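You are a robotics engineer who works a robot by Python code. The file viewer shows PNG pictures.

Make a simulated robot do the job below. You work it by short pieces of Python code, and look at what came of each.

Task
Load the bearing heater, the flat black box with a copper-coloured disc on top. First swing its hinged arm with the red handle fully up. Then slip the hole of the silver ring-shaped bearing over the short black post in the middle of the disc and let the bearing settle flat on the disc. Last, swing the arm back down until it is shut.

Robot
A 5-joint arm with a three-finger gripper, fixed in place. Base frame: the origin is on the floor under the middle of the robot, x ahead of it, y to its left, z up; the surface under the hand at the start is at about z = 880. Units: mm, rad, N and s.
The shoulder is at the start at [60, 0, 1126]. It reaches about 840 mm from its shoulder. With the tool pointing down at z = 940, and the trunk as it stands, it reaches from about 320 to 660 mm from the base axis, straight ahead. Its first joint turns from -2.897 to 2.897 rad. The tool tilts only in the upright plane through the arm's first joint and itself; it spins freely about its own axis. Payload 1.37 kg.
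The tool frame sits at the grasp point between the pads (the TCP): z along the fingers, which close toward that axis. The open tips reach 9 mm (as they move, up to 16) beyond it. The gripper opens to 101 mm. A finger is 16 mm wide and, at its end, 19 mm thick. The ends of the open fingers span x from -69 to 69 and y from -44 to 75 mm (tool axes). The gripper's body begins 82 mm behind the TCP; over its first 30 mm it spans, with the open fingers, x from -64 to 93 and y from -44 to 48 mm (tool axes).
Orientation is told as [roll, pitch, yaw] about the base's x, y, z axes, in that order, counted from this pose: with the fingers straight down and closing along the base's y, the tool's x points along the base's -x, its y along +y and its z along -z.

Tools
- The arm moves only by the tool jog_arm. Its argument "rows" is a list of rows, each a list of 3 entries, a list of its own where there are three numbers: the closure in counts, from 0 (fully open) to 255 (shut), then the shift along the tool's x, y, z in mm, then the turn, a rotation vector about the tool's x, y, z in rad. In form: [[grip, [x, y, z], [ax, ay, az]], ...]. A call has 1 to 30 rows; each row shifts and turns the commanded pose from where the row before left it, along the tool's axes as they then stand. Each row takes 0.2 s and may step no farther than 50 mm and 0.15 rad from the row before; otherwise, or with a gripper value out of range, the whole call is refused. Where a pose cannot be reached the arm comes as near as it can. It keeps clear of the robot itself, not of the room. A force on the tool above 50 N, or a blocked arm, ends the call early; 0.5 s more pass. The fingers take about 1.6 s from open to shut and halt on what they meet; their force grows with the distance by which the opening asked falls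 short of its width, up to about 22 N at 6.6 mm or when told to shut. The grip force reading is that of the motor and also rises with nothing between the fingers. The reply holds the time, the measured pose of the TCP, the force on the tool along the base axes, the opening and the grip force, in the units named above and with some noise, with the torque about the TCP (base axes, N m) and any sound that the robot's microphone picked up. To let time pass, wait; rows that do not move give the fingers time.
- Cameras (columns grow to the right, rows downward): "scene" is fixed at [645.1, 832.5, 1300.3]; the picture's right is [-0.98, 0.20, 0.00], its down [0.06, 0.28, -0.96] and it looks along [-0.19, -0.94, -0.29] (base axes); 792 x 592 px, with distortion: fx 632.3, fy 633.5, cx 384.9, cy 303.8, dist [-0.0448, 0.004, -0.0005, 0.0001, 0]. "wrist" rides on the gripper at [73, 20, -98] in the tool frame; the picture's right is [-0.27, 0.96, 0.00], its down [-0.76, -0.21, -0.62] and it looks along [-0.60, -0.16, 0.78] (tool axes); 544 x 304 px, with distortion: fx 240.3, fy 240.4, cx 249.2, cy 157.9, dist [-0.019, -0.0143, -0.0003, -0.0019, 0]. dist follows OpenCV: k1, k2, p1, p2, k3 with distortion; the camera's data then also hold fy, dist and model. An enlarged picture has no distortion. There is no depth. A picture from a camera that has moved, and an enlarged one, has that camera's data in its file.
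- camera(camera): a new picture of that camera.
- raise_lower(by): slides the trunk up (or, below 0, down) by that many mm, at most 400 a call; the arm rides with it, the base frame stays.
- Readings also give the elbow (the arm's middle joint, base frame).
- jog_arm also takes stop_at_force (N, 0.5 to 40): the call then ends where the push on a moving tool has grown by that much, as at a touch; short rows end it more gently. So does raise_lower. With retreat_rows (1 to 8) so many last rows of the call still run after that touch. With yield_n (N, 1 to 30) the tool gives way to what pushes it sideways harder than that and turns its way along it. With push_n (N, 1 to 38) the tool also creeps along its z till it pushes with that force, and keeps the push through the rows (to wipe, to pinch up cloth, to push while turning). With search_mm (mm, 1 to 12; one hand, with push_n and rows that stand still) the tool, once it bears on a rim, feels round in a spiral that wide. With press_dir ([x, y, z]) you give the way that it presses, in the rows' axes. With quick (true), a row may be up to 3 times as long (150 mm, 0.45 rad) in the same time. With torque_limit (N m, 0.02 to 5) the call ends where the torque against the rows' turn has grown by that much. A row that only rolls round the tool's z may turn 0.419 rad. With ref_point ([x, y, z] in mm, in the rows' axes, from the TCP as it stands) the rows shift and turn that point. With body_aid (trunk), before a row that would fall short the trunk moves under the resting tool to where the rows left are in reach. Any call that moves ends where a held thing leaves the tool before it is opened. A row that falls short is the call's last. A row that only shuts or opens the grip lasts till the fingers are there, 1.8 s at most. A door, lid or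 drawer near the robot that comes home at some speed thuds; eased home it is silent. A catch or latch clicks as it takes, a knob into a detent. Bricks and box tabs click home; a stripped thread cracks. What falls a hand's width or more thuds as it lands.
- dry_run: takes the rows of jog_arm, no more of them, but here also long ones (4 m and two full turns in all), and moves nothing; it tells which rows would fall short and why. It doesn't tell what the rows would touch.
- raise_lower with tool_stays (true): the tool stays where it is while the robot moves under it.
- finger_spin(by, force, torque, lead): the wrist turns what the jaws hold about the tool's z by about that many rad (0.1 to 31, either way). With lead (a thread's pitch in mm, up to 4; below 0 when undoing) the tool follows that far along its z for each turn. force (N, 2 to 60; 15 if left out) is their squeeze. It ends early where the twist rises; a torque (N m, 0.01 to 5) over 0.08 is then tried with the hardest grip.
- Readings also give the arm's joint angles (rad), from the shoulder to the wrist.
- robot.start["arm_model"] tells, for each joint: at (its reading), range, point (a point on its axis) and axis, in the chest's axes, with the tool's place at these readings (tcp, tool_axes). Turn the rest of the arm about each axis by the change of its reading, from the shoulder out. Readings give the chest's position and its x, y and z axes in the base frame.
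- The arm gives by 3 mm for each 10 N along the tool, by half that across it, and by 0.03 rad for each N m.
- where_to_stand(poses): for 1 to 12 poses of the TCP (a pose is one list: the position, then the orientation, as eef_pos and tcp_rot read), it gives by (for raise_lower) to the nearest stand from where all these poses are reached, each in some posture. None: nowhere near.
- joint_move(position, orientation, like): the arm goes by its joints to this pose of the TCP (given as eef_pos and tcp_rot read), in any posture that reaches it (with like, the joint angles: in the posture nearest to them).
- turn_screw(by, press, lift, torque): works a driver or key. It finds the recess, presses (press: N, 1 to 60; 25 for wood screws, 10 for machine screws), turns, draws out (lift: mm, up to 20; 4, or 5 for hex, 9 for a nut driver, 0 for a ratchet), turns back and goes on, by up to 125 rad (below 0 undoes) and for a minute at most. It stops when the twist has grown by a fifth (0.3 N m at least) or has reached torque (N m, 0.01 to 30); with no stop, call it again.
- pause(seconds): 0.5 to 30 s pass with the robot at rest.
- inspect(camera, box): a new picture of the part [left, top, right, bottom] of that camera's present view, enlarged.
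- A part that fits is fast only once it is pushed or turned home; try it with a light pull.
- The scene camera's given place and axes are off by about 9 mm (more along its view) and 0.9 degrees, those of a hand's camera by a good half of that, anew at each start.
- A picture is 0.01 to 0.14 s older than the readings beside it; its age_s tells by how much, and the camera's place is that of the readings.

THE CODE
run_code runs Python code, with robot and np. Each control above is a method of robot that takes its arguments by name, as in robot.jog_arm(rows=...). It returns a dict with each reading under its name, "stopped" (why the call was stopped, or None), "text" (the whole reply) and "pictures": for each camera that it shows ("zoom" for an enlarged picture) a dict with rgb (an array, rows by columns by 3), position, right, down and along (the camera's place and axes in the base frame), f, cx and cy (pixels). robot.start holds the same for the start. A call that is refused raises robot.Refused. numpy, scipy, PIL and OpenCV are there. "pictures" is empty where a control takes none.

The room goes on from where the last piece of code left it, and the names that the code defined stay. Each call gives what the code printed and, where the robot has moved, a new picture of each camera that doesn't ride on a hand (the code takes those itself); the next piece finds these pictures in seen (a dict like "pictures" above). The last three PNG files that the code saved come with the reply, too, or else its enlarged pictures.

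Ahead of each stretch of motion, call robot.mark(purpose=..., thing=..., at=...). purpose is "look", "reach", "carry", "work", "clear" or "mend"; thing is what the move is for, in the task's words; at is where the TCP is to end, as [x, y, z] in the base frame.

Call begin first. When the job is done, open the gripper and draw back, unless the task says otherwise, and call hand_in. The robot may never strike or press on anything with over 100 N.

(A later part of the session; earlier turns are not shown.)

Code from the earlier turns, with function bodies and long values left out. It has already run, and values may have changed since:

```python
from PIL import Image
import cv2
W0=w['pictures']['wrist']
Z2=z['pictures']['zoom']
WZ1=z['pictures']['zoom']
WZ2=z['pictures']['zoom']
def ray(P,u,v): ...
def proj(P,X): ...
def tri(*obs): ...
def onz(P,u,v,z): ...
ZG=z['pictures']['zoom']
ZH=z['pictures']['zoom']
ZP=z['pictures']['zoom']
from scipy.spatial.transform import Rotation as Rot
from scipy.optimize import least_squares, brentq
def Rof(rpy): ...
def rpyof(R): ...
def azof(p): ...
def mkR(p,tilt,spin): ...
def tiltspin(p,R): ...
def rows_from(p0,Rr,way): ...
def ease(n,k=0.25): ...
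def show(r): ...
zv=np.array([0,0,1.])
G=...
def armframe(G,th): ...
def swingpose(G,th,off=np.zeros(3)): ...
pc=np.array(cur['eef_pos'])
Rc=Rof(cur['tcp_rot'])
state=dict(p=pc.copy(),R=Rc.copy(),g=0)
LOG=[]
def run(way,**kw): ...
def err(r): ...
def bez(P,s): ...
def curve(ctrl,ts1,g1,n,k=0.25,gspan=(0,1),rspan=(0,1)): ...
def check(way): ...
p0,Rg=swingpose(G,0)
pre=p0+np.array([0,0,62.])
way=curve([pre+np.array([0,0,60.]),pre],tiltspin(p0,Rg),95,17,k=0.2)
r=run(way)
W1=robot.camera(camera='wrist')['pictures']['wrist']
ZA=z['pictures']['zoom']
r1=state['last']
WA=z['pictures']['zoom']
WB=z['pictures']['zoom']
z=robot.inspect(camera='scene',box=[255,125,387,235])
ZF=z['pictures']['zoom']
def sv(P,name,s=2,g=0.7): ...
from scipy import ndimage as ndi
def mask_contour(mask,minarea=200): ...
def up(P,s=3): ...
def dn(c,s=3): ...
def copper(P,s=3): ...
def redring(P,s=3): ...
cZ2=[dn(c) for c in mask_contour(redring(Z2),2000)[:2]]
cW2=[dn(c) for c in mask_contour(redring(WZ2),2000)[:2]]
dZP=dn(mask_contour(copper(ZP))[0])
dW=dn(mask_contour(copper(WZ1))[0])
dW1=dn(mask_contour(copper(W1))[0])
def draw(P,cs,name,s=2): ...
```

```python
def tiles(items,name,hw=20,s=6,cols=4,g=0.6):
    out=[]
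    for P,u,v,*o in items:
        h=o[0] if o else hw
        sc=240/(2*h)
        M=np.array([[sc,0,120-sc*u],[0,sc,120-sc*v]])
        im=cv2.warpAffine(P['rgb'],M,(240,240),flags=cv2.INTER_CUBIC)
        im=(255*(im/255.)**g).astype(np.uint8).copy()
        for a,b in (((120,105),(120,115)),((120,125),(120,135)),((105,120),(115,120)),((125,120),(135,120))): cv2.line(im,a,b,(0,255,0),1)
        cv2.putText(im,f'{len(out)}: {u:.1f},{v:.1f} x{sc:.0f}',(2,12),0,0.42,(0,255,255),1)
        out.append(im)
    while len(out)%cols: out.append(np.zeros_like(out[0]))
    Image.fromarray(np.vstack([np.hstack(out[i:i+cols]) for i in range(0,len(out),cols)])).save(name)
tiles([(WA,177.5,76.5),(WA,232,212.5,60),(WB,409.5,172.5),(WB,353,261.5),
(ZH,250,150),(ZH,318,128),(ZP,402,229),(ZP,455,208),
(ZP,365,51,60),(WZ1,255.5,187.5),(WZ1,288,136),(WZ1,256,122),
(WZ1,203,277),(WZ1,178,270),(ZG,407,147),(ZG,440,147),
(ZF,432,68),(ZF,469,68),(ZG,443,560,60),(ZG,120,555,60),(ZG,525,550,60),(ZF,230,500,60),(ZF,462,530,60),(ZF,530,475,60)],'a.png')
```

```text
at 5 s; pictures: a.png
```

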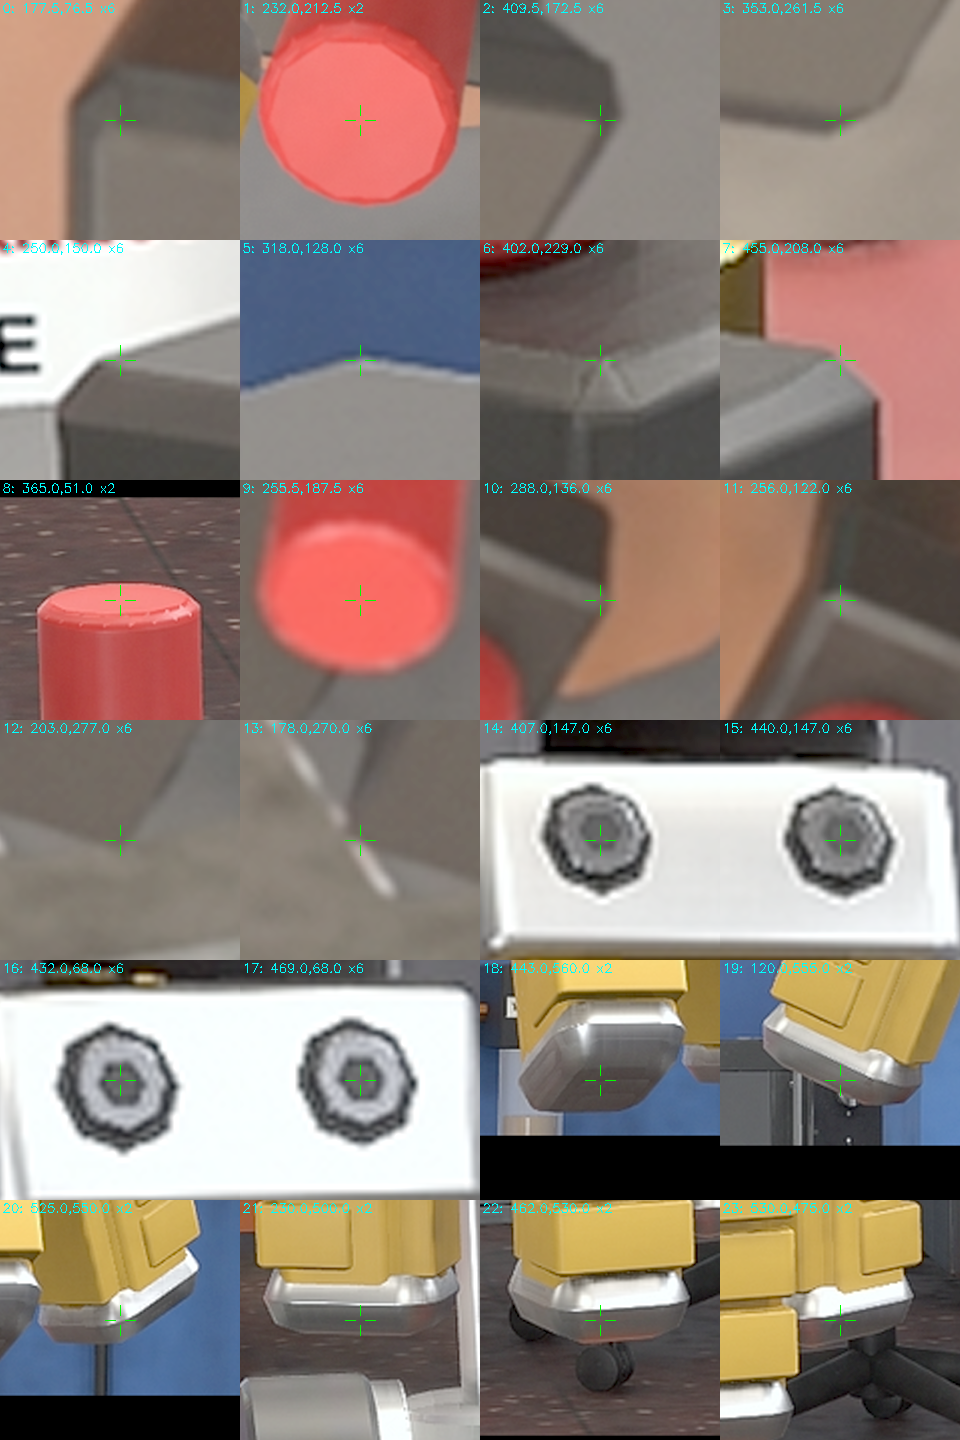

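```python
def corr(P,x):
    Q=dict(P); B=np.stack([P['right'],P['down'],P['along']],1)
    U,_,Vt=np.linalg.svd(B); B=U@Vt
    scene=abs(P['position'][1]-832.5)<0.1
    c=x['sc'] if scene else x['wc']
    Q['position']=np.array(P['position'])+B@c[:3]
    if 'nz' in P: Q['position']=Q['position']+x[P['nz']][:3]; B=Rot.from_rotvec(x[P['nz']][3:]).as_matrix()@B
    B=B@Rot.from_rotvec(c[3:]).as_matrix()
    Q['right'],Q['down'],Q['along']=B.T
    return Q
def rays(P,uv):
    uv=np.atleast_2d(np.array(uv,float))
    if 'dist' in P:
        K=np.array([[P['f'],0,P['cx']],[0,P['fy'],P['cy']],[0,0,1]])
        xy=cv2.undistortPoints(uv[:,None,:],K,np.array(P['dist'],float))[:,0]
    else: xy=(uv-[P['cx'],P['cy']])/P['f']
    d=P['along']+xy[:,:1]*P['right']+xy[:,1:]*P['down']
    return np.array(P['position'],float),d/np.linalg.norm(d,axis=1)[:,None]
def backz(P,uv,z):
    o,d=rays(P,uv); return o+d*((z-o[2])/d[:,2])[:,None]
for P in (W0,WZ1,WZ2): P['nz']='n0'
for P in (W1,WA,WB): P['nz']='n1'
def outer(P,c,ctr,z,rmin):
    X=backz(P,c,z); r=np.linalg.norm(X[:,:2]-ctr,axis=1); 
    k=(r>rmin)&(c[:,1]>2); c=c[k]; return c[::max(1,len(c)//30)]
discs=[(ZP,outer(ZP,dZP,[538,12],1000,52)),(WZ1,outer(WZ1,dW,[538,12],1000,52)),(W1,outer(W1,dW1[dW1[:,1]<52],[538,12],1000,45))]
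rings=[(Z2,cZ2[0][::len(cZ2[0])//20],0),(Z2,cZ2[1][::len(cZ2[1])//20],1),(WZ2,cW2[0][::len(cW2[0])//20],0),(WZ2,cW2[1][::len(cW2[1])//20],1)]
X0=dict(sc=np.zeros(6),wc=np.zeros(6),n0=np.zeros(6),n1=np.zeros(6),post=np.array([539.,12]),ang=np.array([-0.745]),bar=np.array([20.,164,13,1079]),ht=np.array([1123.]),disc=np.array([1000.,58]),
        br=np.array([621.,223,910,38,29]),scr=np.array([48.,-88,4.5]),tip0=np.array([62.,6]),tip1=np.array([42.,15]))
keys=list(X0); 
def pack(X): return np.concatenate([X[k] for k in X])
def unpack(v,X0):
    o={};i=0
    for k in X0: o[k]=v[i:i+len(X0[k])];i+=len(X0[k])
    return o
E=[np.array([0,1,0.]),np.array([-.866,-.5,0]),np.array([.866,-.5,0])]
T0=(np.array(robot.start['eef_pos']),Rof(robot.start['tcp_rot'])); T1=(np.array(r1['eef_pos']),Rof(r1['tcp_rot']))
def resid(x,verbose=False):
    res=[]
    def pt(P,X,uv,sig,name=''):
        Q=corr(P,x); e=(proj(Q,X)[0]-uv)*((X-Q['position'])@Q['along'])/Q['f']
        if verbose: print(name,e.round(2))
        res.extend(e/sig)
    d=np.array([np.cos(x['ang'][0]),np.sin(x['ang'][0]),0]); n=np.cross(zv,d); o1,o2,w,zt=x['bar']; c=np.r_[x['post'],zt]
    NP,NM,FP,FM=c-o1*d+w*n,c-o1*d-w*n,c+o2*d+w*n,c+o2*d-w*n; HT=np.r_[x['post'],x['ht']]
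    for P,X,uv,s in [(WA,NP,(173.3,79.3),.5),(WA,HT,(230.8,215),.3),(WB,FP,(411.2,173),.5),(WB,FM,(357.2,261.2),.7),(ZH,FP,(246.7,150.3),.5),(ZH,FM,(317.5,127.7),.5),(ZP,NP,(402.5,229.3),.4),(ZP,NM,(454.2,206.8),.4),(ZP,HT,(365,50),.3),(WZ1,HT,(255,187.8),.5),(WZ1,NP,(287.5,136.5),1),(WZ1,NM,(254.7,122.8),1),(WZ1,FP,(205,277.5),1.5)]:
        pt(P,X,uv,s,'heater')
    for P,cc in discs:
        X=backz(corr(P,x),cc,x['disc'][0]); e=np.linalg.norm(X[:,:2]-x['post'],axis=1)-x['disc'][1]; res.extend(e/1.5)
        if verbose: print('disc',e.mean().round(2),e.std().round(2))
    for P,cc,i in rings:
        X=backz(corr(P,x),cc,x['br'][2]); e=np.linalg.norm(X[:,:2]-x['br'][:2],axis=1)-x['br'][3+i]; res.extend(e/1.5)
        if verbose: print('ring',e.mean().round(2),e.std().round(2))
    def tool(T,nz,q): return T[0]+x[nz][:3]+Rot.from_rotvec(x[nz][3:]).as_matrix()@T[1]@q
    rs,zs,hs=x['scr']
    for P,T,nz,k,uvs in [(ZG,T0,'n0',0,[(407.3,146),(440.3,146.3)]),(ZF,T1,'n1',2,[(432.5,68.3),(469.5,67.7)])]:
        t=np.cross(zv,E[k])
        for sg,uv in zip((1,-1),uvs): pt(P,tool(T,nz,E[k]*rs+zs*zv+sg*hs*t),uv,.4,'screw')
    for P,T,nz,key,uvs in [(ZG,T0,'n0','tip0',[(441.5,557.5),(117.5,556),(527.5,551)]),(ZF,T1,'n1','tip1',[(230,504),(525,481),(461,536.5)])]:
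        for k,uv in enumerate(uvs): pt(P,tool(T,nz,E[k]*x[key][0]+x[key][1]*zv),uv,1.,'tip')
    res.append((x['tip1'][1]-15.5)/1.5); res.append((x['tip0'][1]-6)/2)
    res.extend(x['sc']/[5,5,9,.01,.01,.01]); res.extend(x['wc']/[3,3,4,.006,.006,.006])
    for nz in('n0','n1'): res.extend(x[nz]/[.5,.5,.5,.0015,.0015,.0015])
    return np.array(res)
sol=least_squares(lambda v:resid(unpack(v,X0)),pack(X0),loss='soft_l1',x_scale='jac')
XF=unpack(sol.x,X0); sd=unpack(np.sqrt(np.diag(np.linalg.inv(sol.jac.T@sol.jac))),X0)
np.set_printoptions(suppress=True,precision=4)
for k in XF: print(k,XF[k].round(4),'+-',sd[k].round(3))
_=resid(XF,True)
```

```text
sc [ 4.3955  2.8829  1.8958 -0.0095 -0.0004  0.0083] +- [3.75  2.607 3.473 0.003 0.004 0.002]
wc [ 3.0495 -1.8509  5.8357  0.0076  0.0114 -0.0015] +- [1.242 1.395 1.807 0.003 0.004 0.004]
n0 [0.2015 0.0211 0.2672 0.0002 0.0005 0.0001] +- [0.523 0.493 0.529 0.001 0.002 0.001]
n1 [-0.1629 -0.0295 -0.2315 -0.0004 -0.0004 -0.0001] +- [0.507 0.494 0.513 0.002 0.001 0.001]
post [539.2034  19.9357] +- [0.688 0.802]
ang [-0.7417] +- [0.006]
bar [  19.6961  159.9763   12.8252 1073.0166] +- [0.382 1.041 0.25  1.88 ]
ht [1117.102] +- [1.814]
disc [993.8654  59.6031] +- [2.019 0.34 ]
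br [619.5597 230.9705 906.2815  35.6173  27.76  ] +- [1.463 1.507 2.297 0.282 0.265]
scr [ 46.3926 -93.4893   4.3617] +- [1.802 1.741 0.214]
tip0 [71.1321  6.5924] +- [0.938 1.657]
tip1 [44.7656 13.6618] +- [0.939 1.737]
heater [ 0.17 -0.03]
heater [-0.2   0.02]
heater [-0.22 -0.02]
heater [ 0.14 -0.07]
heater [-0.16  0.11]
heater [0.07 0.21]
heater [ 0.01 -0.1 ]
heater [ 0.36 -0.05]
heater [-0.18  0.01]
heater [ 0.3  -0.07]
heater [-0.33  0.44]
heater [0.25 0.58]
heater [-1.42  1.21]
disc -0.21 1.08
disc -0.06 1.28
disc -0.04 0.33
ring 0.23 0.11
ring -0.23 0.12
ring -0.23 0.13
ring 0.23 0.11
screw [0.03 0.07]
screw [0.09 0.11]
screw [ 0.01 -0.05]
screw [-0.05 -0.13]
tip [0.69 1.56]
tip [-0.03 -0.34]
tip [-0.44 -0.86]
tip [-0.28  0.15]
tip [-0.67  0.41]
tip [0.54 0.  ]
at 5 s; pictures: none, as the robot has not moved
```

```python
C=lambda P: corr(P,XF)
d=np.array([np.cos(XF['ang'][0]),np.sin(XF['ang'][0]),0]); n=np.cross(zv,d); c0=np.r_[XF['post'],0]
def sil(P,uv,ctr):
    o,dd=ray(C(P),*uv); t=np.array([-dd[1],dd[0]]); t/=np.linalg.norm(t); return float((o[:2]-ctr[:2])@t)
print('handle r',sil(ZP,(325,100),c0),sil(ZP,(406.5,100),c0),'post r',sil(ZP,(332,400),c0),sil(ZP,(418,400),c0))
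for L in (150,155,158,160,162,165):
    print(L,[round(sil(P,uv,c0+L*d),1) for P,uv in ((ZH,(223,300)),(ZH,(352.5,300)),(WB,(680/2,200/2)))])
def onplane(P,uv,pt,nn):
    o,dd=ray(C(P),*uv); X=o+dd*((pt-o)@nn)/(dd@nn); return np.array([(X-c0)@d,(X-c0)@n,X[2]]).round(1)
for P,uv in ((ZH,(240.5,158)),(ZH,(245,240)),(ZP,(398,238)),(ZP,(399,308))): print(onplane(P,uv,c0+14.5*n,n))
print('post top',onplane(ZP,(372,317),c0+12*np.array([.13,.99,0]),np.array([.13,.99,0])))
# bearing
B=XF['br']
for uv in ((170,270),(620,212),(280,250),(513,232)): print(np.linalg.norm(backz(C(Z2),[uv],B[2])[0,:2]-B[:2]).round(1))
def circ(c,R,z,N=120): t=np.linspace(0,2*np.pi,N); return np.stack([c[0]+R*np.cos(t),c[1]+R*np.sin(t),z+0*t],1)
a=draw(Z2,[proj(C(Z2),circ(B,41.5,B[2])),proj(C(Z2),circ(B,41.5,B[2]-26)),proj(C(Z2),circ(B,21.5,B[2]-26))],None,1)
hp=c0+161*d
b=draw(ZH,[proj(C(ZH),circ(hp,16.5,1047)),proj(C(ZH),circ(hp,16.5,992))],None,1)
Image.fromarray(np.vstack([a,b])).point(lambda v:int(255*(v/255)**0.6)).save('a.png')
```

```text
handle r 11.00282800656192 -10.938607101651389 post r 12.057126896144451 -11.799678438804163
150 [24.4, -6.9, 19.5]
155 [20.9, -10.6, 17.8]
158 [18.7, -12.8, 16.8]
160 [17.3, -14.2, 16.1]
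162 [15.9, -15.7, 15.4]
165 [13.8, -17.9, 14.3]
[ 160.4   14.5 1071.5]
[ 161.    14.5 1050.7]
[ -19.3   14.5 1070.9]
[ -19.    14.5 1051.3]
post top [  -6.7    9.9 1045.6]
41.5
42.2
21.4
21.8
at 5 s; pictures: a.png
```

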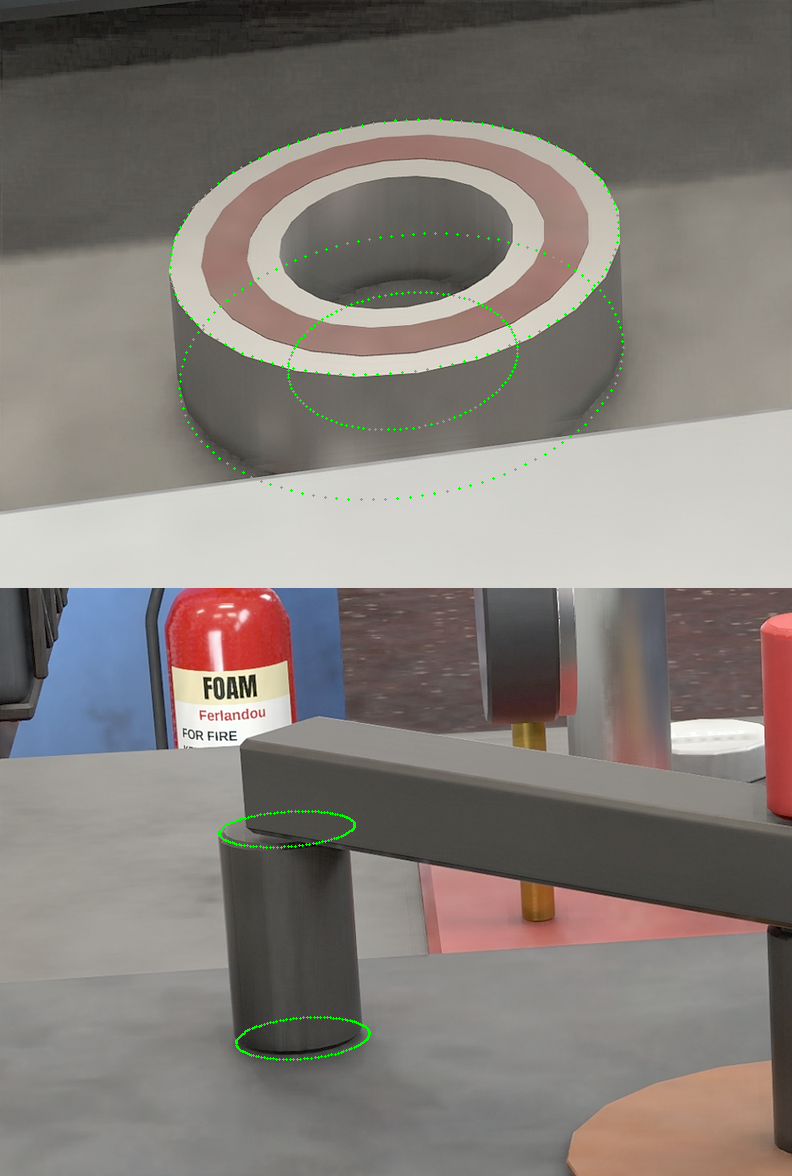

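```python
G.update(post=XF['post'].copy(),ang=float(XF['ang'][0]),L=162.,zh=1060.,Hh=42.5,pin=np.array([0,-16.0,10.]))
p0,Rg=swingpose(G,0); print(p0)
way=curve([p0+np.array([0,0,35.]),p0],tiltspin(p0,Rg),120,7,k=0.35)
way+=[(140,p0,Rg)]
check(way)
robot.mark(purpose='reach',thing='red handle of the hinged arm',at=[float(x) for x in p0])
r=run(way); show(r); print(err(r))
W2=robot.camera(camera='wrist')['pictures']['wrist']; r2=r
WC=robot.inspect(camera='wrist',box=[140,60,340,220])['pictures']['zoom']
ZC=robot.inspect(camera='scene',box=[265,195,397,294])['pictures']['zoom']
sv(WC,'a.png');sv(ZC,'b.png',1)
```

```text
[ 554.3771   14.8604 1112.5   ]
8 rows; max step 11.1 0.003 every row is in reach
{'stopped': None, 'time_s': 6.7, 'eef_pos': [556.2, 13.7, 1112.3], 'tcp_rot': [0.0, 0.0, -1.898], 'ft_force': [0.2, -0.1, -0.7], 'wrist_torque': [0.03, -0.01, -0.03], 'gripper_width': 45.0, 'gripper_force': 2.5, 'joint angles': [-0.028, 0.649, 0.0, 1.155, 0.0, 1.339, 1.925], 'chest position': [-1.0, 2.1, 1125.9]}
(array([ 1.8, -1.2, -0.2]), array([ 0.    ,  0.    , -0.0044]))
at 7 s; pictures: scene, a.png, b.png
```

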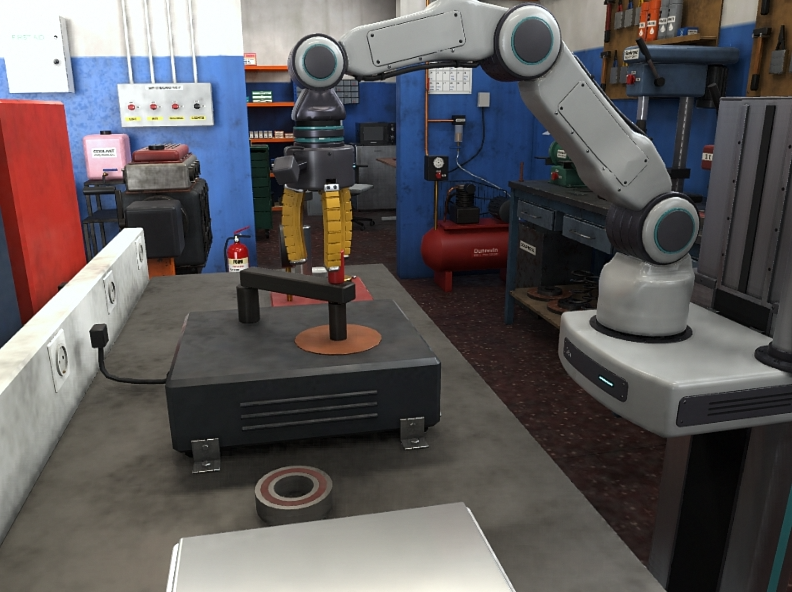

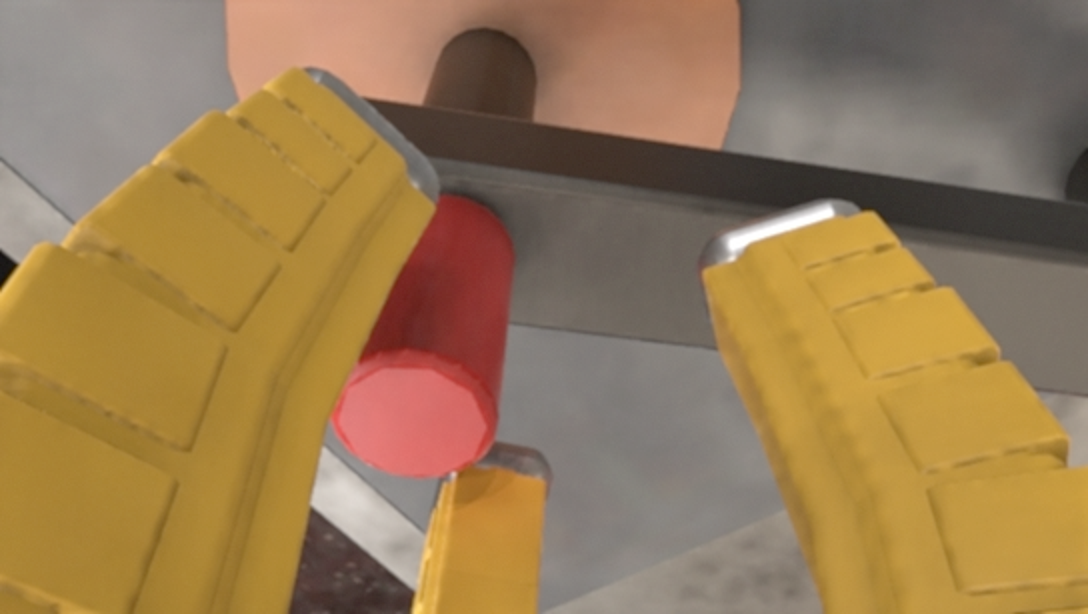

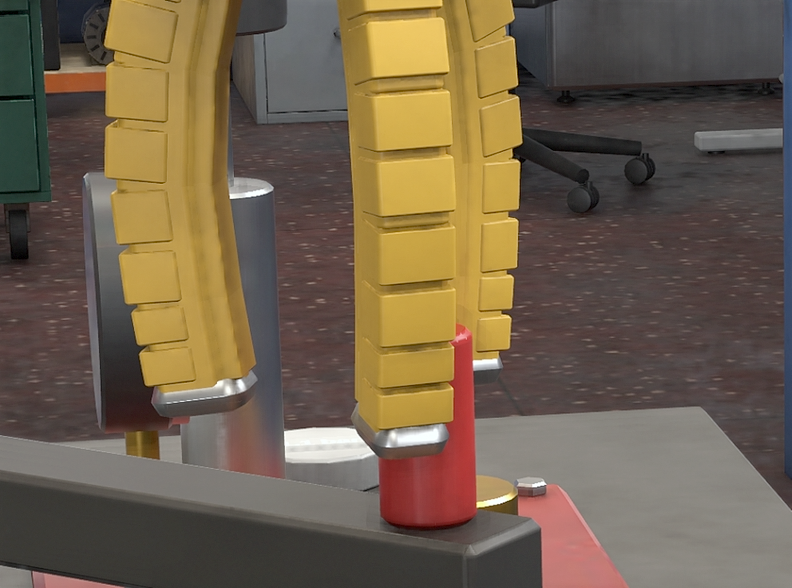

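```python
T2=(np.array(r2['eef_pos']),Rof(r2['tcp_rot']))
print('cam',WC['position'],T2[0]+T2[1]@np.array([73,20,-98]))
def totool(T,X): return (T[1].T@(np.array(X)-T[0])).round(1)
Xh=backz(C(WC),[(413/2-.25,421/2-.25)],XF['ht'][0])[0]; print('handle top',Xh,totool(T2,Xh),'model',totool(T2,np.r_[XF['post'],XF['ht']]))
# overlay of the assumed tip boxes
def tipbox(k,rt,beta,zt):
    e=E[k];t=np.cross(zv,e); ax=-np.sin(beta)*e+np.cos(beta)*zv; out=np.cos(beta)*e+np.sin(beta)*zv
    c=rt*e+zt*zv; pts=[]
    for s in np.linspace(0,1,12):
        for sg in(-8,8): pts+=[c+sg*t+s*19*out,c+sg*t-s*30*ax]
        pts+=[c+(s*16-8)*t,c+(s*16-8)*t+19*out]
    return np.array(pts)
pts=np.vstack([tipbox(k,21,np.radians(12),11) for k in range(3)]); Xw=T2[0]+pts@T2[1].T
hc=circ(XF['post'],11,1116,60)
Image.fromarray(draw(WC,[proj(C(WC),Xw),proj(C(WC),hc)],None,2)).save('a.png')
Image.fromarray(draw(ZC,[proj(C(ZC),Xw),proj(C(ZC),hc)],None,1)).save('b.png')
```

```text
cam [ 598.7   77.9 1210.4] [ 598.6008   76.399  1210.3   ]
handle top [ 541.2036   22.5945 1117.102 ] [  3.6 -17.1  -4.8] model [  0.4 -18.1  -4.8]
at 7 s; pictures: a.png, b.png
```

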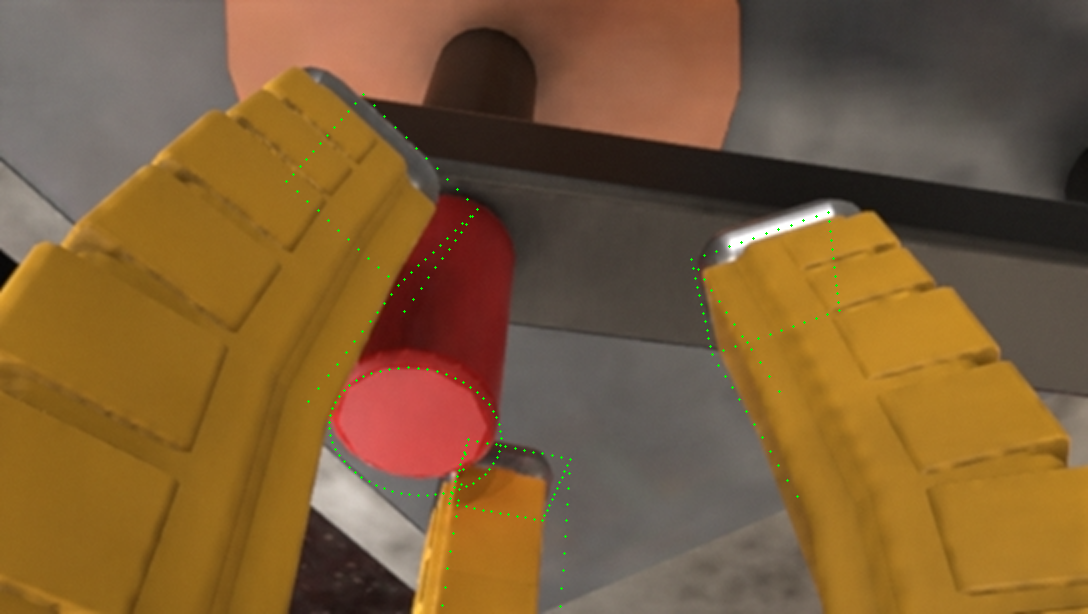

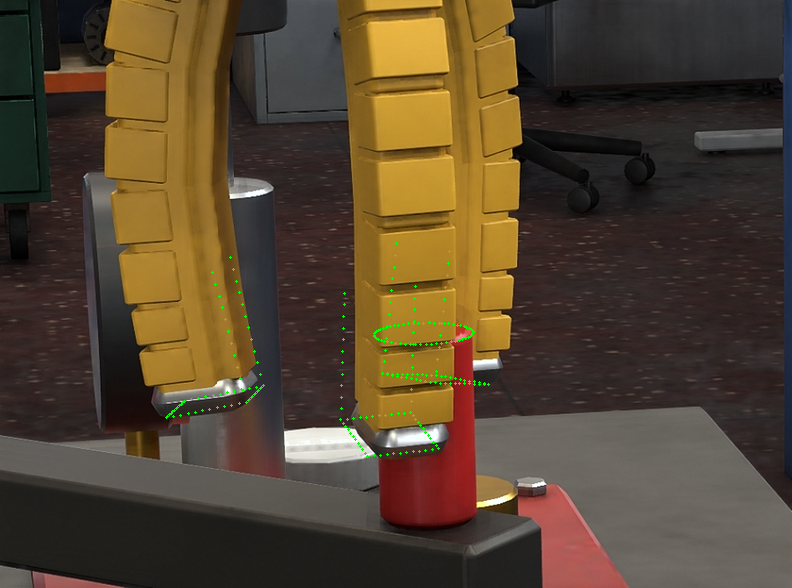

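```python
q=state['p']+Rg@np.array([1.8,-2.8,0]); Rq=mkR(q,*tiltspin(p0,Rg))
r=run([(145,q,Rq),(185,q,Rq),(185,q,Rq),(185,q,Rq)]); show(r); print(state['p'],err(r)); print(r['text'])
r3=r
WD=robot.inspect(camera='wrist',box=[140,60,340,220])['pictures']['zoom']
ZD=robot.inspect(camera='scene',box=[265,195,397,294])['pictures']['zoom']
sv(WD,'a.png');sv(ZD,'b.png',1)
```

```text
{'stopped': None, 'time_s': 8.0, 'eef_pos': [553.1, 16.4, 1111.1], 'tcp_rot': [-0.002, 0.0, -1.889], 'ft_force': [-0.4, 0.2, -0.3], 'wrist_torque': [0.0, 0.01, -0.03], 'gripper_width': 27.4, 'gripper_force': 3.6, 'joint angles': [-0.031, 0.641, 0.0, 1.173, 0.0, 1.332, 1.92], 'chest position': [-1.0, 2.1, 1125.9]}
[ 552.2927   17.4556 1112.5   ] (array([ 0.8, -1.1, -1.4]), array([ 0.0006,  0.0019, -0.0008]))
time_s: 8.0
eef_pos: [553.1, 16.4, 1111.1]
tcp_rot: [-0.002, 0.0, -1.889]
ft_force: [-0.4, 0.2, -0.3]
mean force: [0.17, 0.07, 0.05]
wrist_torque: [0.0, 0.01, -0.03]
gripper_width: 27.4
gripper_force: 3.6
joint angles: [-0.031, 0.641, 0.0, 1.173, 0.0, 1.332, 1.92]
elbow: [289.2, 6.0, 1374.9]
joints allow a turn about the tool's z of: [1.047, -4.887]
trunk travel left (down, up): [-525.0, 65.0]
chest position: [-1.0, 2.1, 1125.9]
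chest axes: [[1.0, 0.0, -0.0002], [0.0, 1.0, -0.0007], [0.0002, 0.0007, 1.0]]
at 8 s; pictures: scene, a.png, b.png
```

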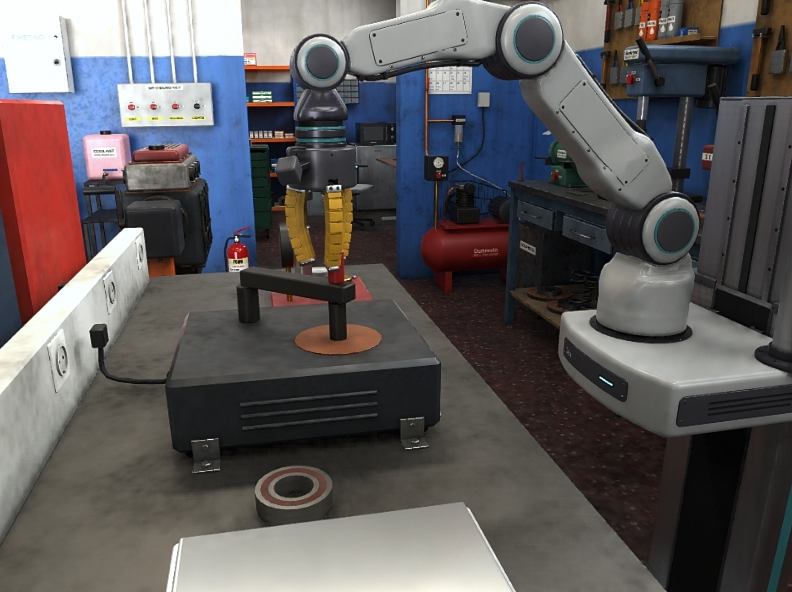

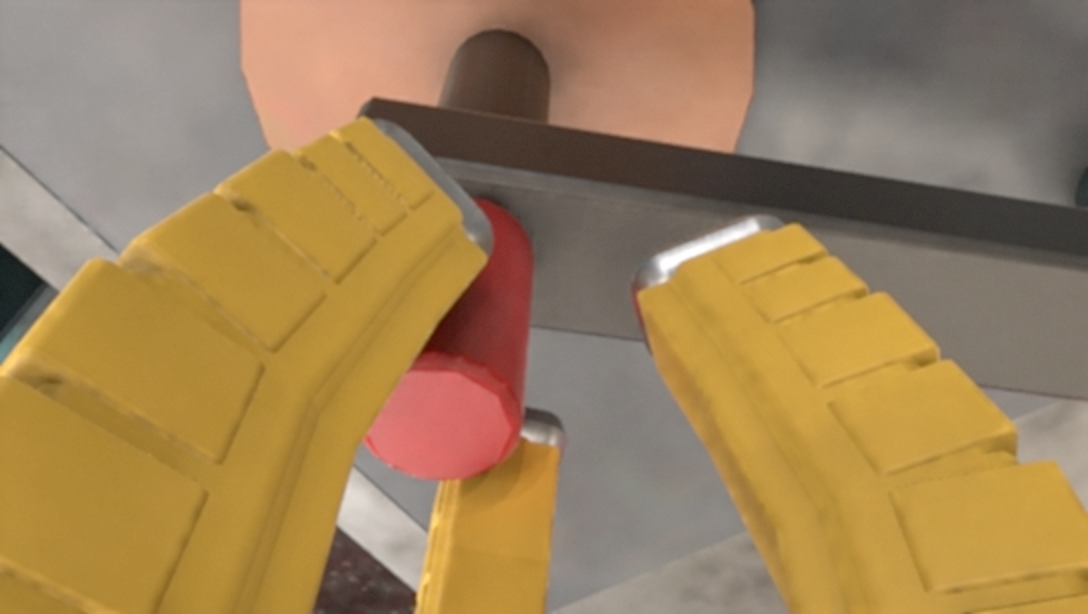

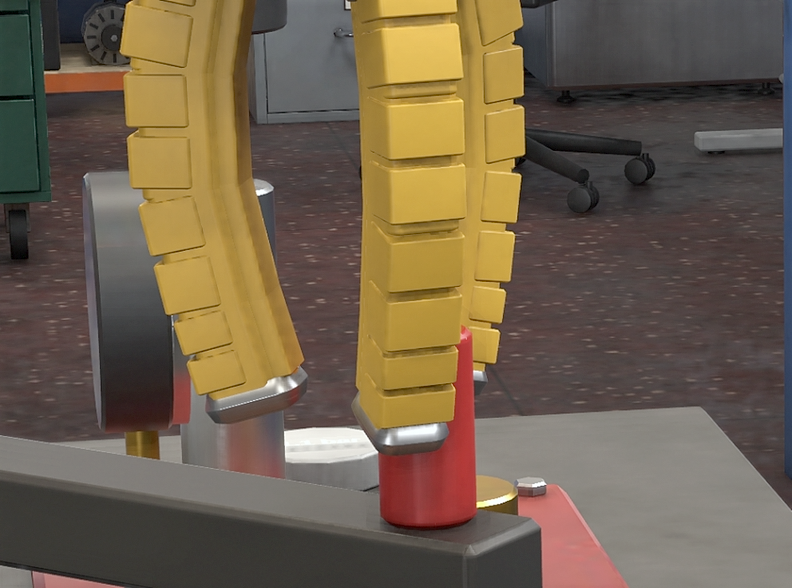

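```python
T3=(state['p'].copy(),state['R'].copy())
def toolplane(P,uv,T,k,off=0):
    e=T[1]@E[k]; t=T[1]@np.cross(zv,E[k]); o,dd=ray(C(P),*uv); X=o+dd*((T[0]+off*t-o)@t)/(dd@t); q=T[1].T@(X-T[0]); return np.array([q@E[k],q[2]]).round(1)
for uv in ((306,378),(302,362),(280,290),(253,182),(248,100),(207,402),(192,392),(255,412)): print(uv,toolplane(ZD,uv,T3,0,0),toolplane(ZD,uv,T3,0,-7))
print('cam',WD['position'],T3[0]+T3[1]@np.array([73,20,-98]))
Q=C(WD); Xh=backz(Q,[(441/2-.25,423/2-.25)],XF['ht'][0])[0]; print(Xh, T3[1].T@(Xh-WD['position'])+np.array([73,20,-98]))
WE=robot.inspect(camera='wrist',box=[195,95,295,185])['pictures']['zoom']
sv(WE,'a.png',2,0.9)
```

```text
(306, 378) [13.4  6.8] [11.8  5.1]
(302, 362) [14.1  3.2] [12.5  1.5]
(280, 290) [ 18.4 -13.1] [ 16.8 -14.6]
(253, 182) [ 23.4 -37.2] [ 21.7 -38.5]
(248, 100) [ 23.7 -55.3] [ 22.  -56.5]
(207, 402) [36.3 12.7] [34.5 11. ]
(192, 392) [39.6 10.5] [37.8  8.8]
(255, 412) [25.4 14.8] [23.7 13.1]
cam [ 594.7   79.3 1211.6] [ 594.0763   80.5676 1210.5   ]
[ 539.7337   20.3994 1117.102 ] [ -0.1131 -13.8386  -3.502 ]
at 8 s; pictures: a.png
```

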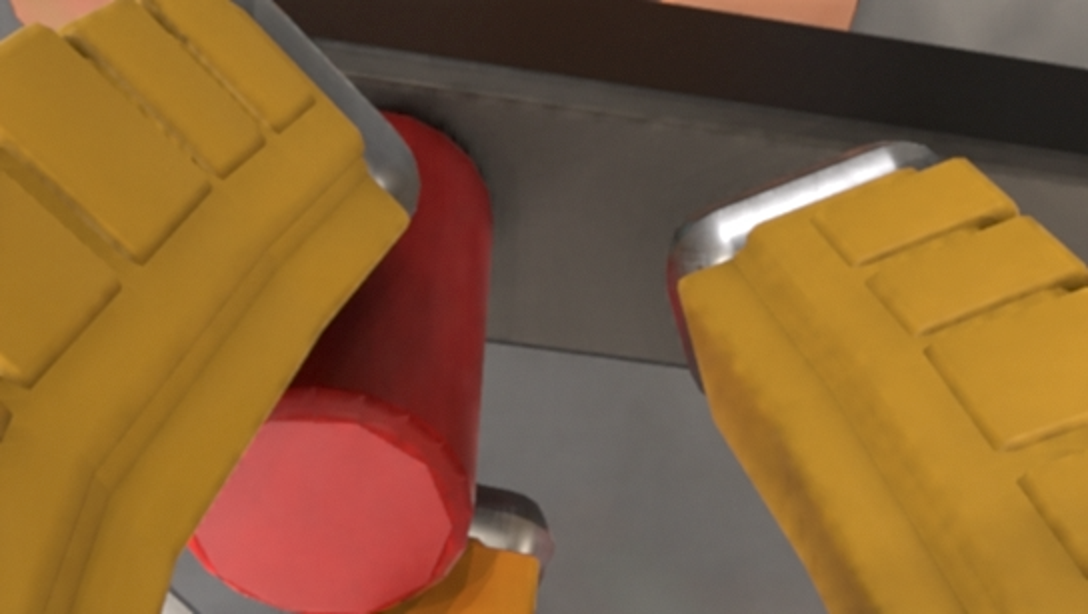

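```python
q=state['p'].copy(); Rq=state['R'].copy()
r=run([(208,q,Rq),(208,q,Rq),(208,q,Rq)]); print(r['text']); r4=r
WF=robot.inspect(camera='wrist',box=[140,60,340,220])['pictures']['zoom']
ZE=robot.inspect(camera='scene',box=[265,195,397,294])['pictures']['zoom']
sv(WF,'a.png');sv(ZE,'b.png',1)
```

```text
time_s: 13.6
eef_pos: [552.8, 16.5, 1111.3]
tcp_rot: [-0.004, 0.0, -1.889]
ft_force: [-0.6, -2.4, 1.4]
mean force: [-0.97, -2.11, 0.67]
wrist_torque: [-0.04, 0.01, 0.03]
gripper_width: 22.0
gripper_force: 13.4
joint angles: [-0.031, 0.639, 0.0, 1.175, 0.0, 1.332, 1.92]
elbow: [287.0, 9.1, 1374.9]
joints allow a turn about the tool's z of: [1.047, -4.887]
trunk travel left (down, up): [-525.0, 65.0]
chest position: [-1.2, 1.8, 1125.9]
chest axes: [[1.0, 0.0, -0.0001], [0.0, 1.0, -0.0004], [0.0001, 0.0004, 1.0]]
at 14 s; pictures: scene, a.png, b.png
```

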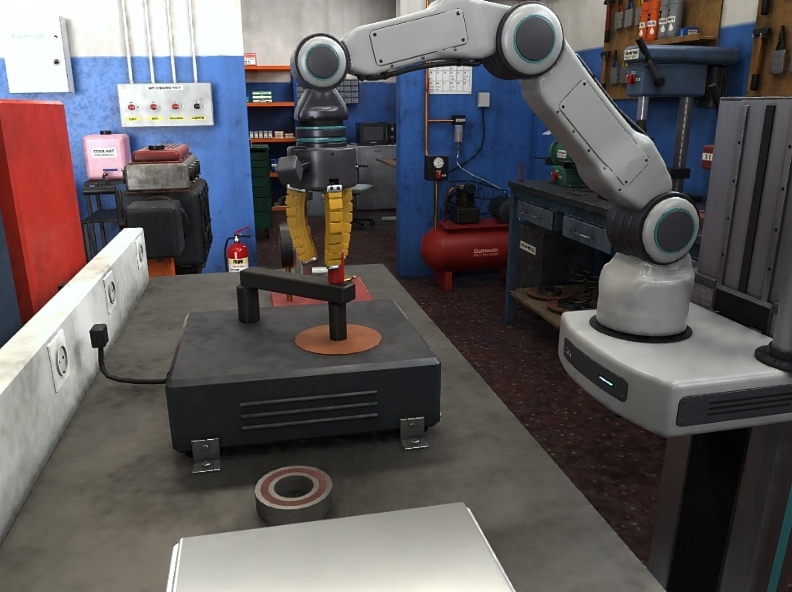

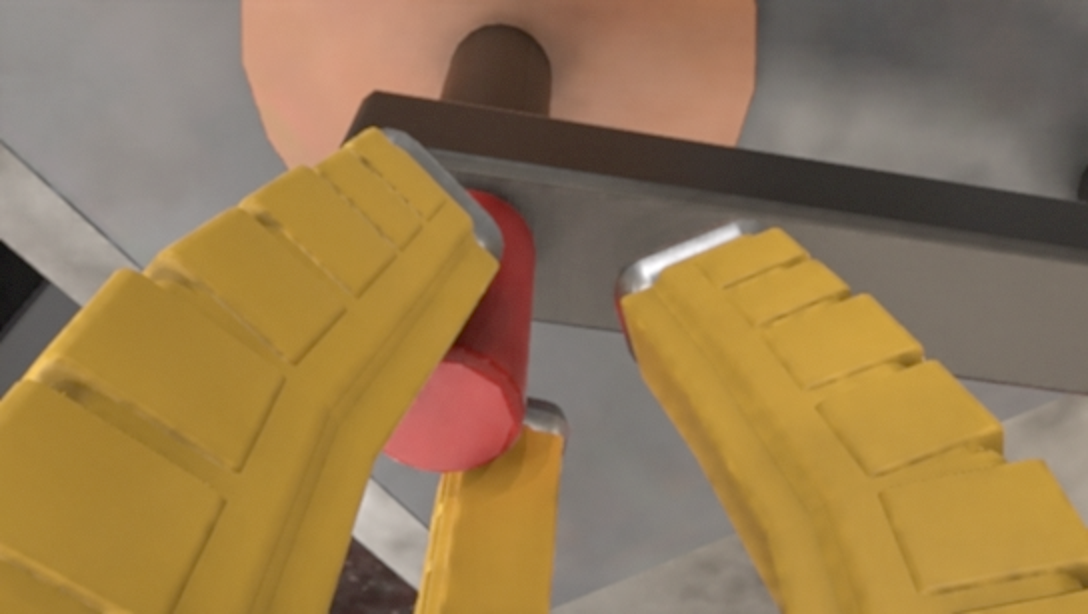

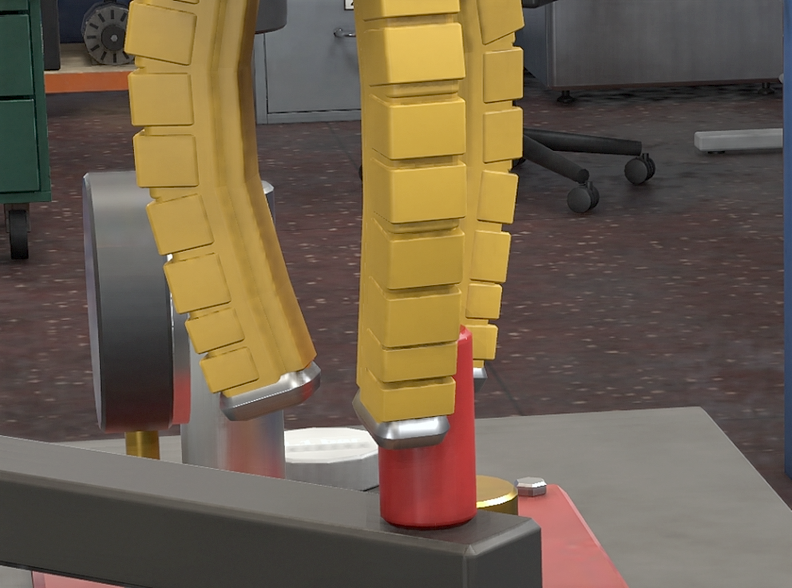

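```python
q=state['p']+Rq@np.array([-0.3,-2.5,6]); Rq2=mkR(q,*tiltspin(p0,Rg)); qa=state['p'].copy()
robot.mark(purpose='reach',thing='red handle of the hinged arm',at=[float(x) for x in q])
r=run([(172,qa,Rq),(172,q,Rq2),(215,q,Rq2),(215,q,Rq2),(215,q,Rq2)]); print(r['text']); r5=r; print(state['p'])
WF=robot.inspect(camera='wrist',box=[140,60,340,220])['pictures']['zoom']
ZE=robot.inspect(camera='scene',box=[265,195,397,294])['pictures']['zoom']
sv(WF,'a.png');sv(ZE,'b.png',1)
```

```text
time_s: 20.0
eef_pos: [549.0, 17.1, 1107.4]
tcp_rot: [-0.003, -0.002, -1.886]
ft_force: [-0.6, -3.0, 2.7]
mean force: [-0.61, -2.71, 1.91]
wrist_torque: [0.0, 0.06, 0.05]
gripper_width: 21.2
gripper_force: 18.0
joint angles: [-0.033, 0.634, 0.0, 1.206, 0.0, 1.306, 1.92]
elbow: [287.1, 7.0, 1379.8]
joints allow a turn about the tool's z of: [1.047, -4.887]
trunk travel left (down, up): [-525.0, 65.0]
chest position: [-1.3, 1.8, 1125.9]
chest axes: [[1.0, 0.0, 0.0], [0.0, 1.0, -0.0004], [0.0, 0.0004, 1.0]]
[ 549.8239   17.9508 1106.5   ]
at 21 s; pictures: scene, a.png, b.png
```

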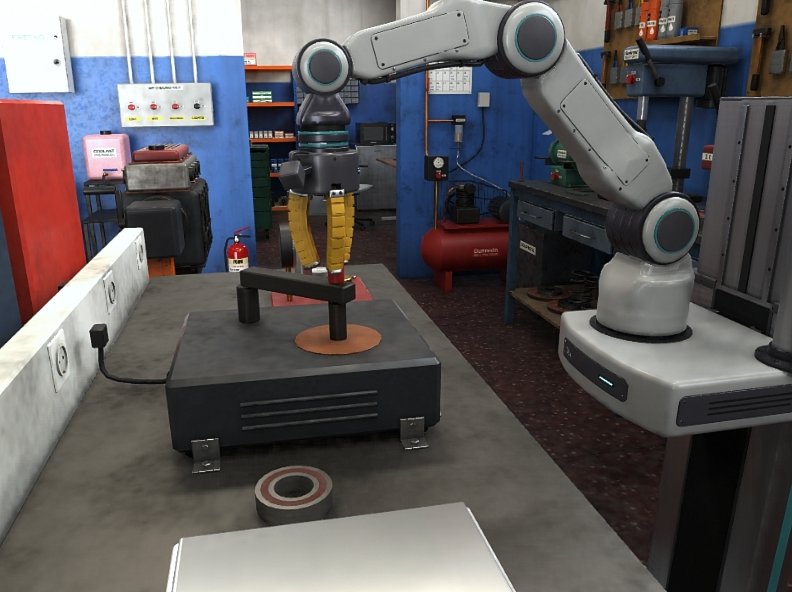

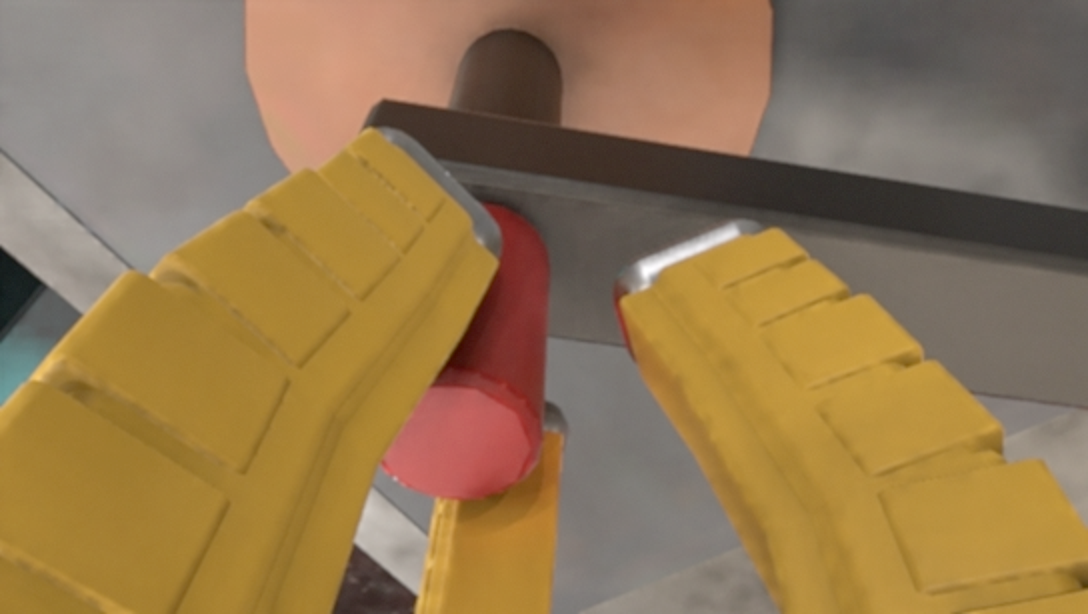

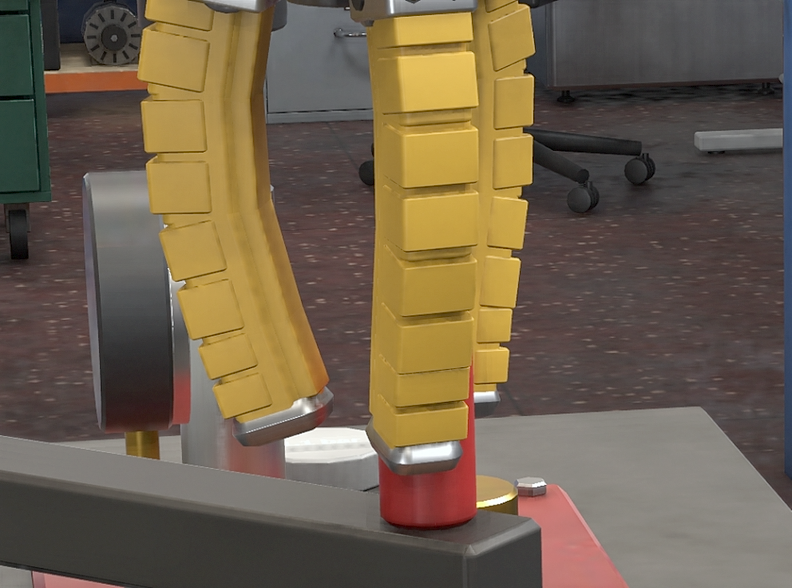

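```python
G['pin']=np.array([0,-11.,4.5]); P=state['p']+state['R']@G['pin']-0.4*state['R'][:,0]
print('pivot',P,'post',XF['post'])
G['post']=P[:2].copy(); G['zh']=1060.5; G['Hh']=P[2]-G['zh']
def arc(th0,th1,n,g,off0=np.zeros(3),off1=None,k=0.3):
    # offsets are in the arm's frame (a, n, h)
    if off1 is None: off1=off0
    way=[]
    for s in ease(n,k):
        th=np.radians(th0+(th1-th0)*s); _,a,nn,h=armframe(G,th); o=off0+(off1-off0)*s
        way.append((g,)+swingpose(G,th,o[0]*a+o[1]*nn+o[2]*h))
    return way
def report(r,th):
    hinge,a,nn,h=armframe(G,np.radians(th)); rad=G['L']*a+G['Hh']*h; rad/=np.linalg.norm(rad); tan=np.cross(nn,rad); tan*=np.sign(tan@h)
    F=np.array(r.get('mean force',r['ft_force']))
    print(th,r['stopped'],'F rad,n,tan',np.round([F@rad,F@nn,F@tan],1),'tq',r['wrist_torque'],'w',r['gripper_width'],r['gripper_force'],'err',err(r),'t',r['time_s'])
def armpts(th):
    hinge,a,nn,h=armframe(GV,np.radians(th)); pts=[]
    for s in np.linspace(0,182,25):
        for sn in(-14.5,14.5):
            for sh in(-12,12): pts.append(hinge+s*a+sn*nn+sh*h)
    for t in np.linspace(0,2*np.pi,24): pts.append(hinge+(162+11*np.cos(t))*a+11*np.sin(t)*nn+56*h)
    return np.array(pts)
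GV=dict(G); GV.update(post=XF['post'].copy(),zh=1061.)
def look(th,box=[170,130,380,320]):
    Wp=robot.camera(camera='wrist')['pictures']['wrist']; Zp=robot.inspect(camera='scene',box=box)['pictures']['zoom']
    Image.fromarray(Wp['rgb']).resize((1088,608),Image.BICUBIC).save('a.png')
    Image.fromarray(draw(Zp,[proj(C(Zp),armpts(th))],None,1)).point(lambda v:int(255*(v/255)**0.7)).save('b.png')
    return Wp,Zp
way=arc(0,20,6,218); check(way)
robot.mark(purpose='work',thing='hinged arm with the red handle',at=[float(x) for x in swingpose(G,np.radians(100))[0]])
r=run(way); report(r,20); V20=look(20)
```

```text
pivot [ 539.2449   20.9912 1102.    ] post [539.2034  19.9357]
6 rows; max step 12.9 0.085 every row is in reach
20 None F rad,n,tan [-0.6  0.1 -0.4] tq [0.0, 0.01, 0.02] w 14.4 4.1 err (array([ 0.8, -0.7, -1.5]), array([ 0.0024, -0.0006, -0.0058])) t 24.3
at 24 s; pictures: scene, a.png, b.png
```

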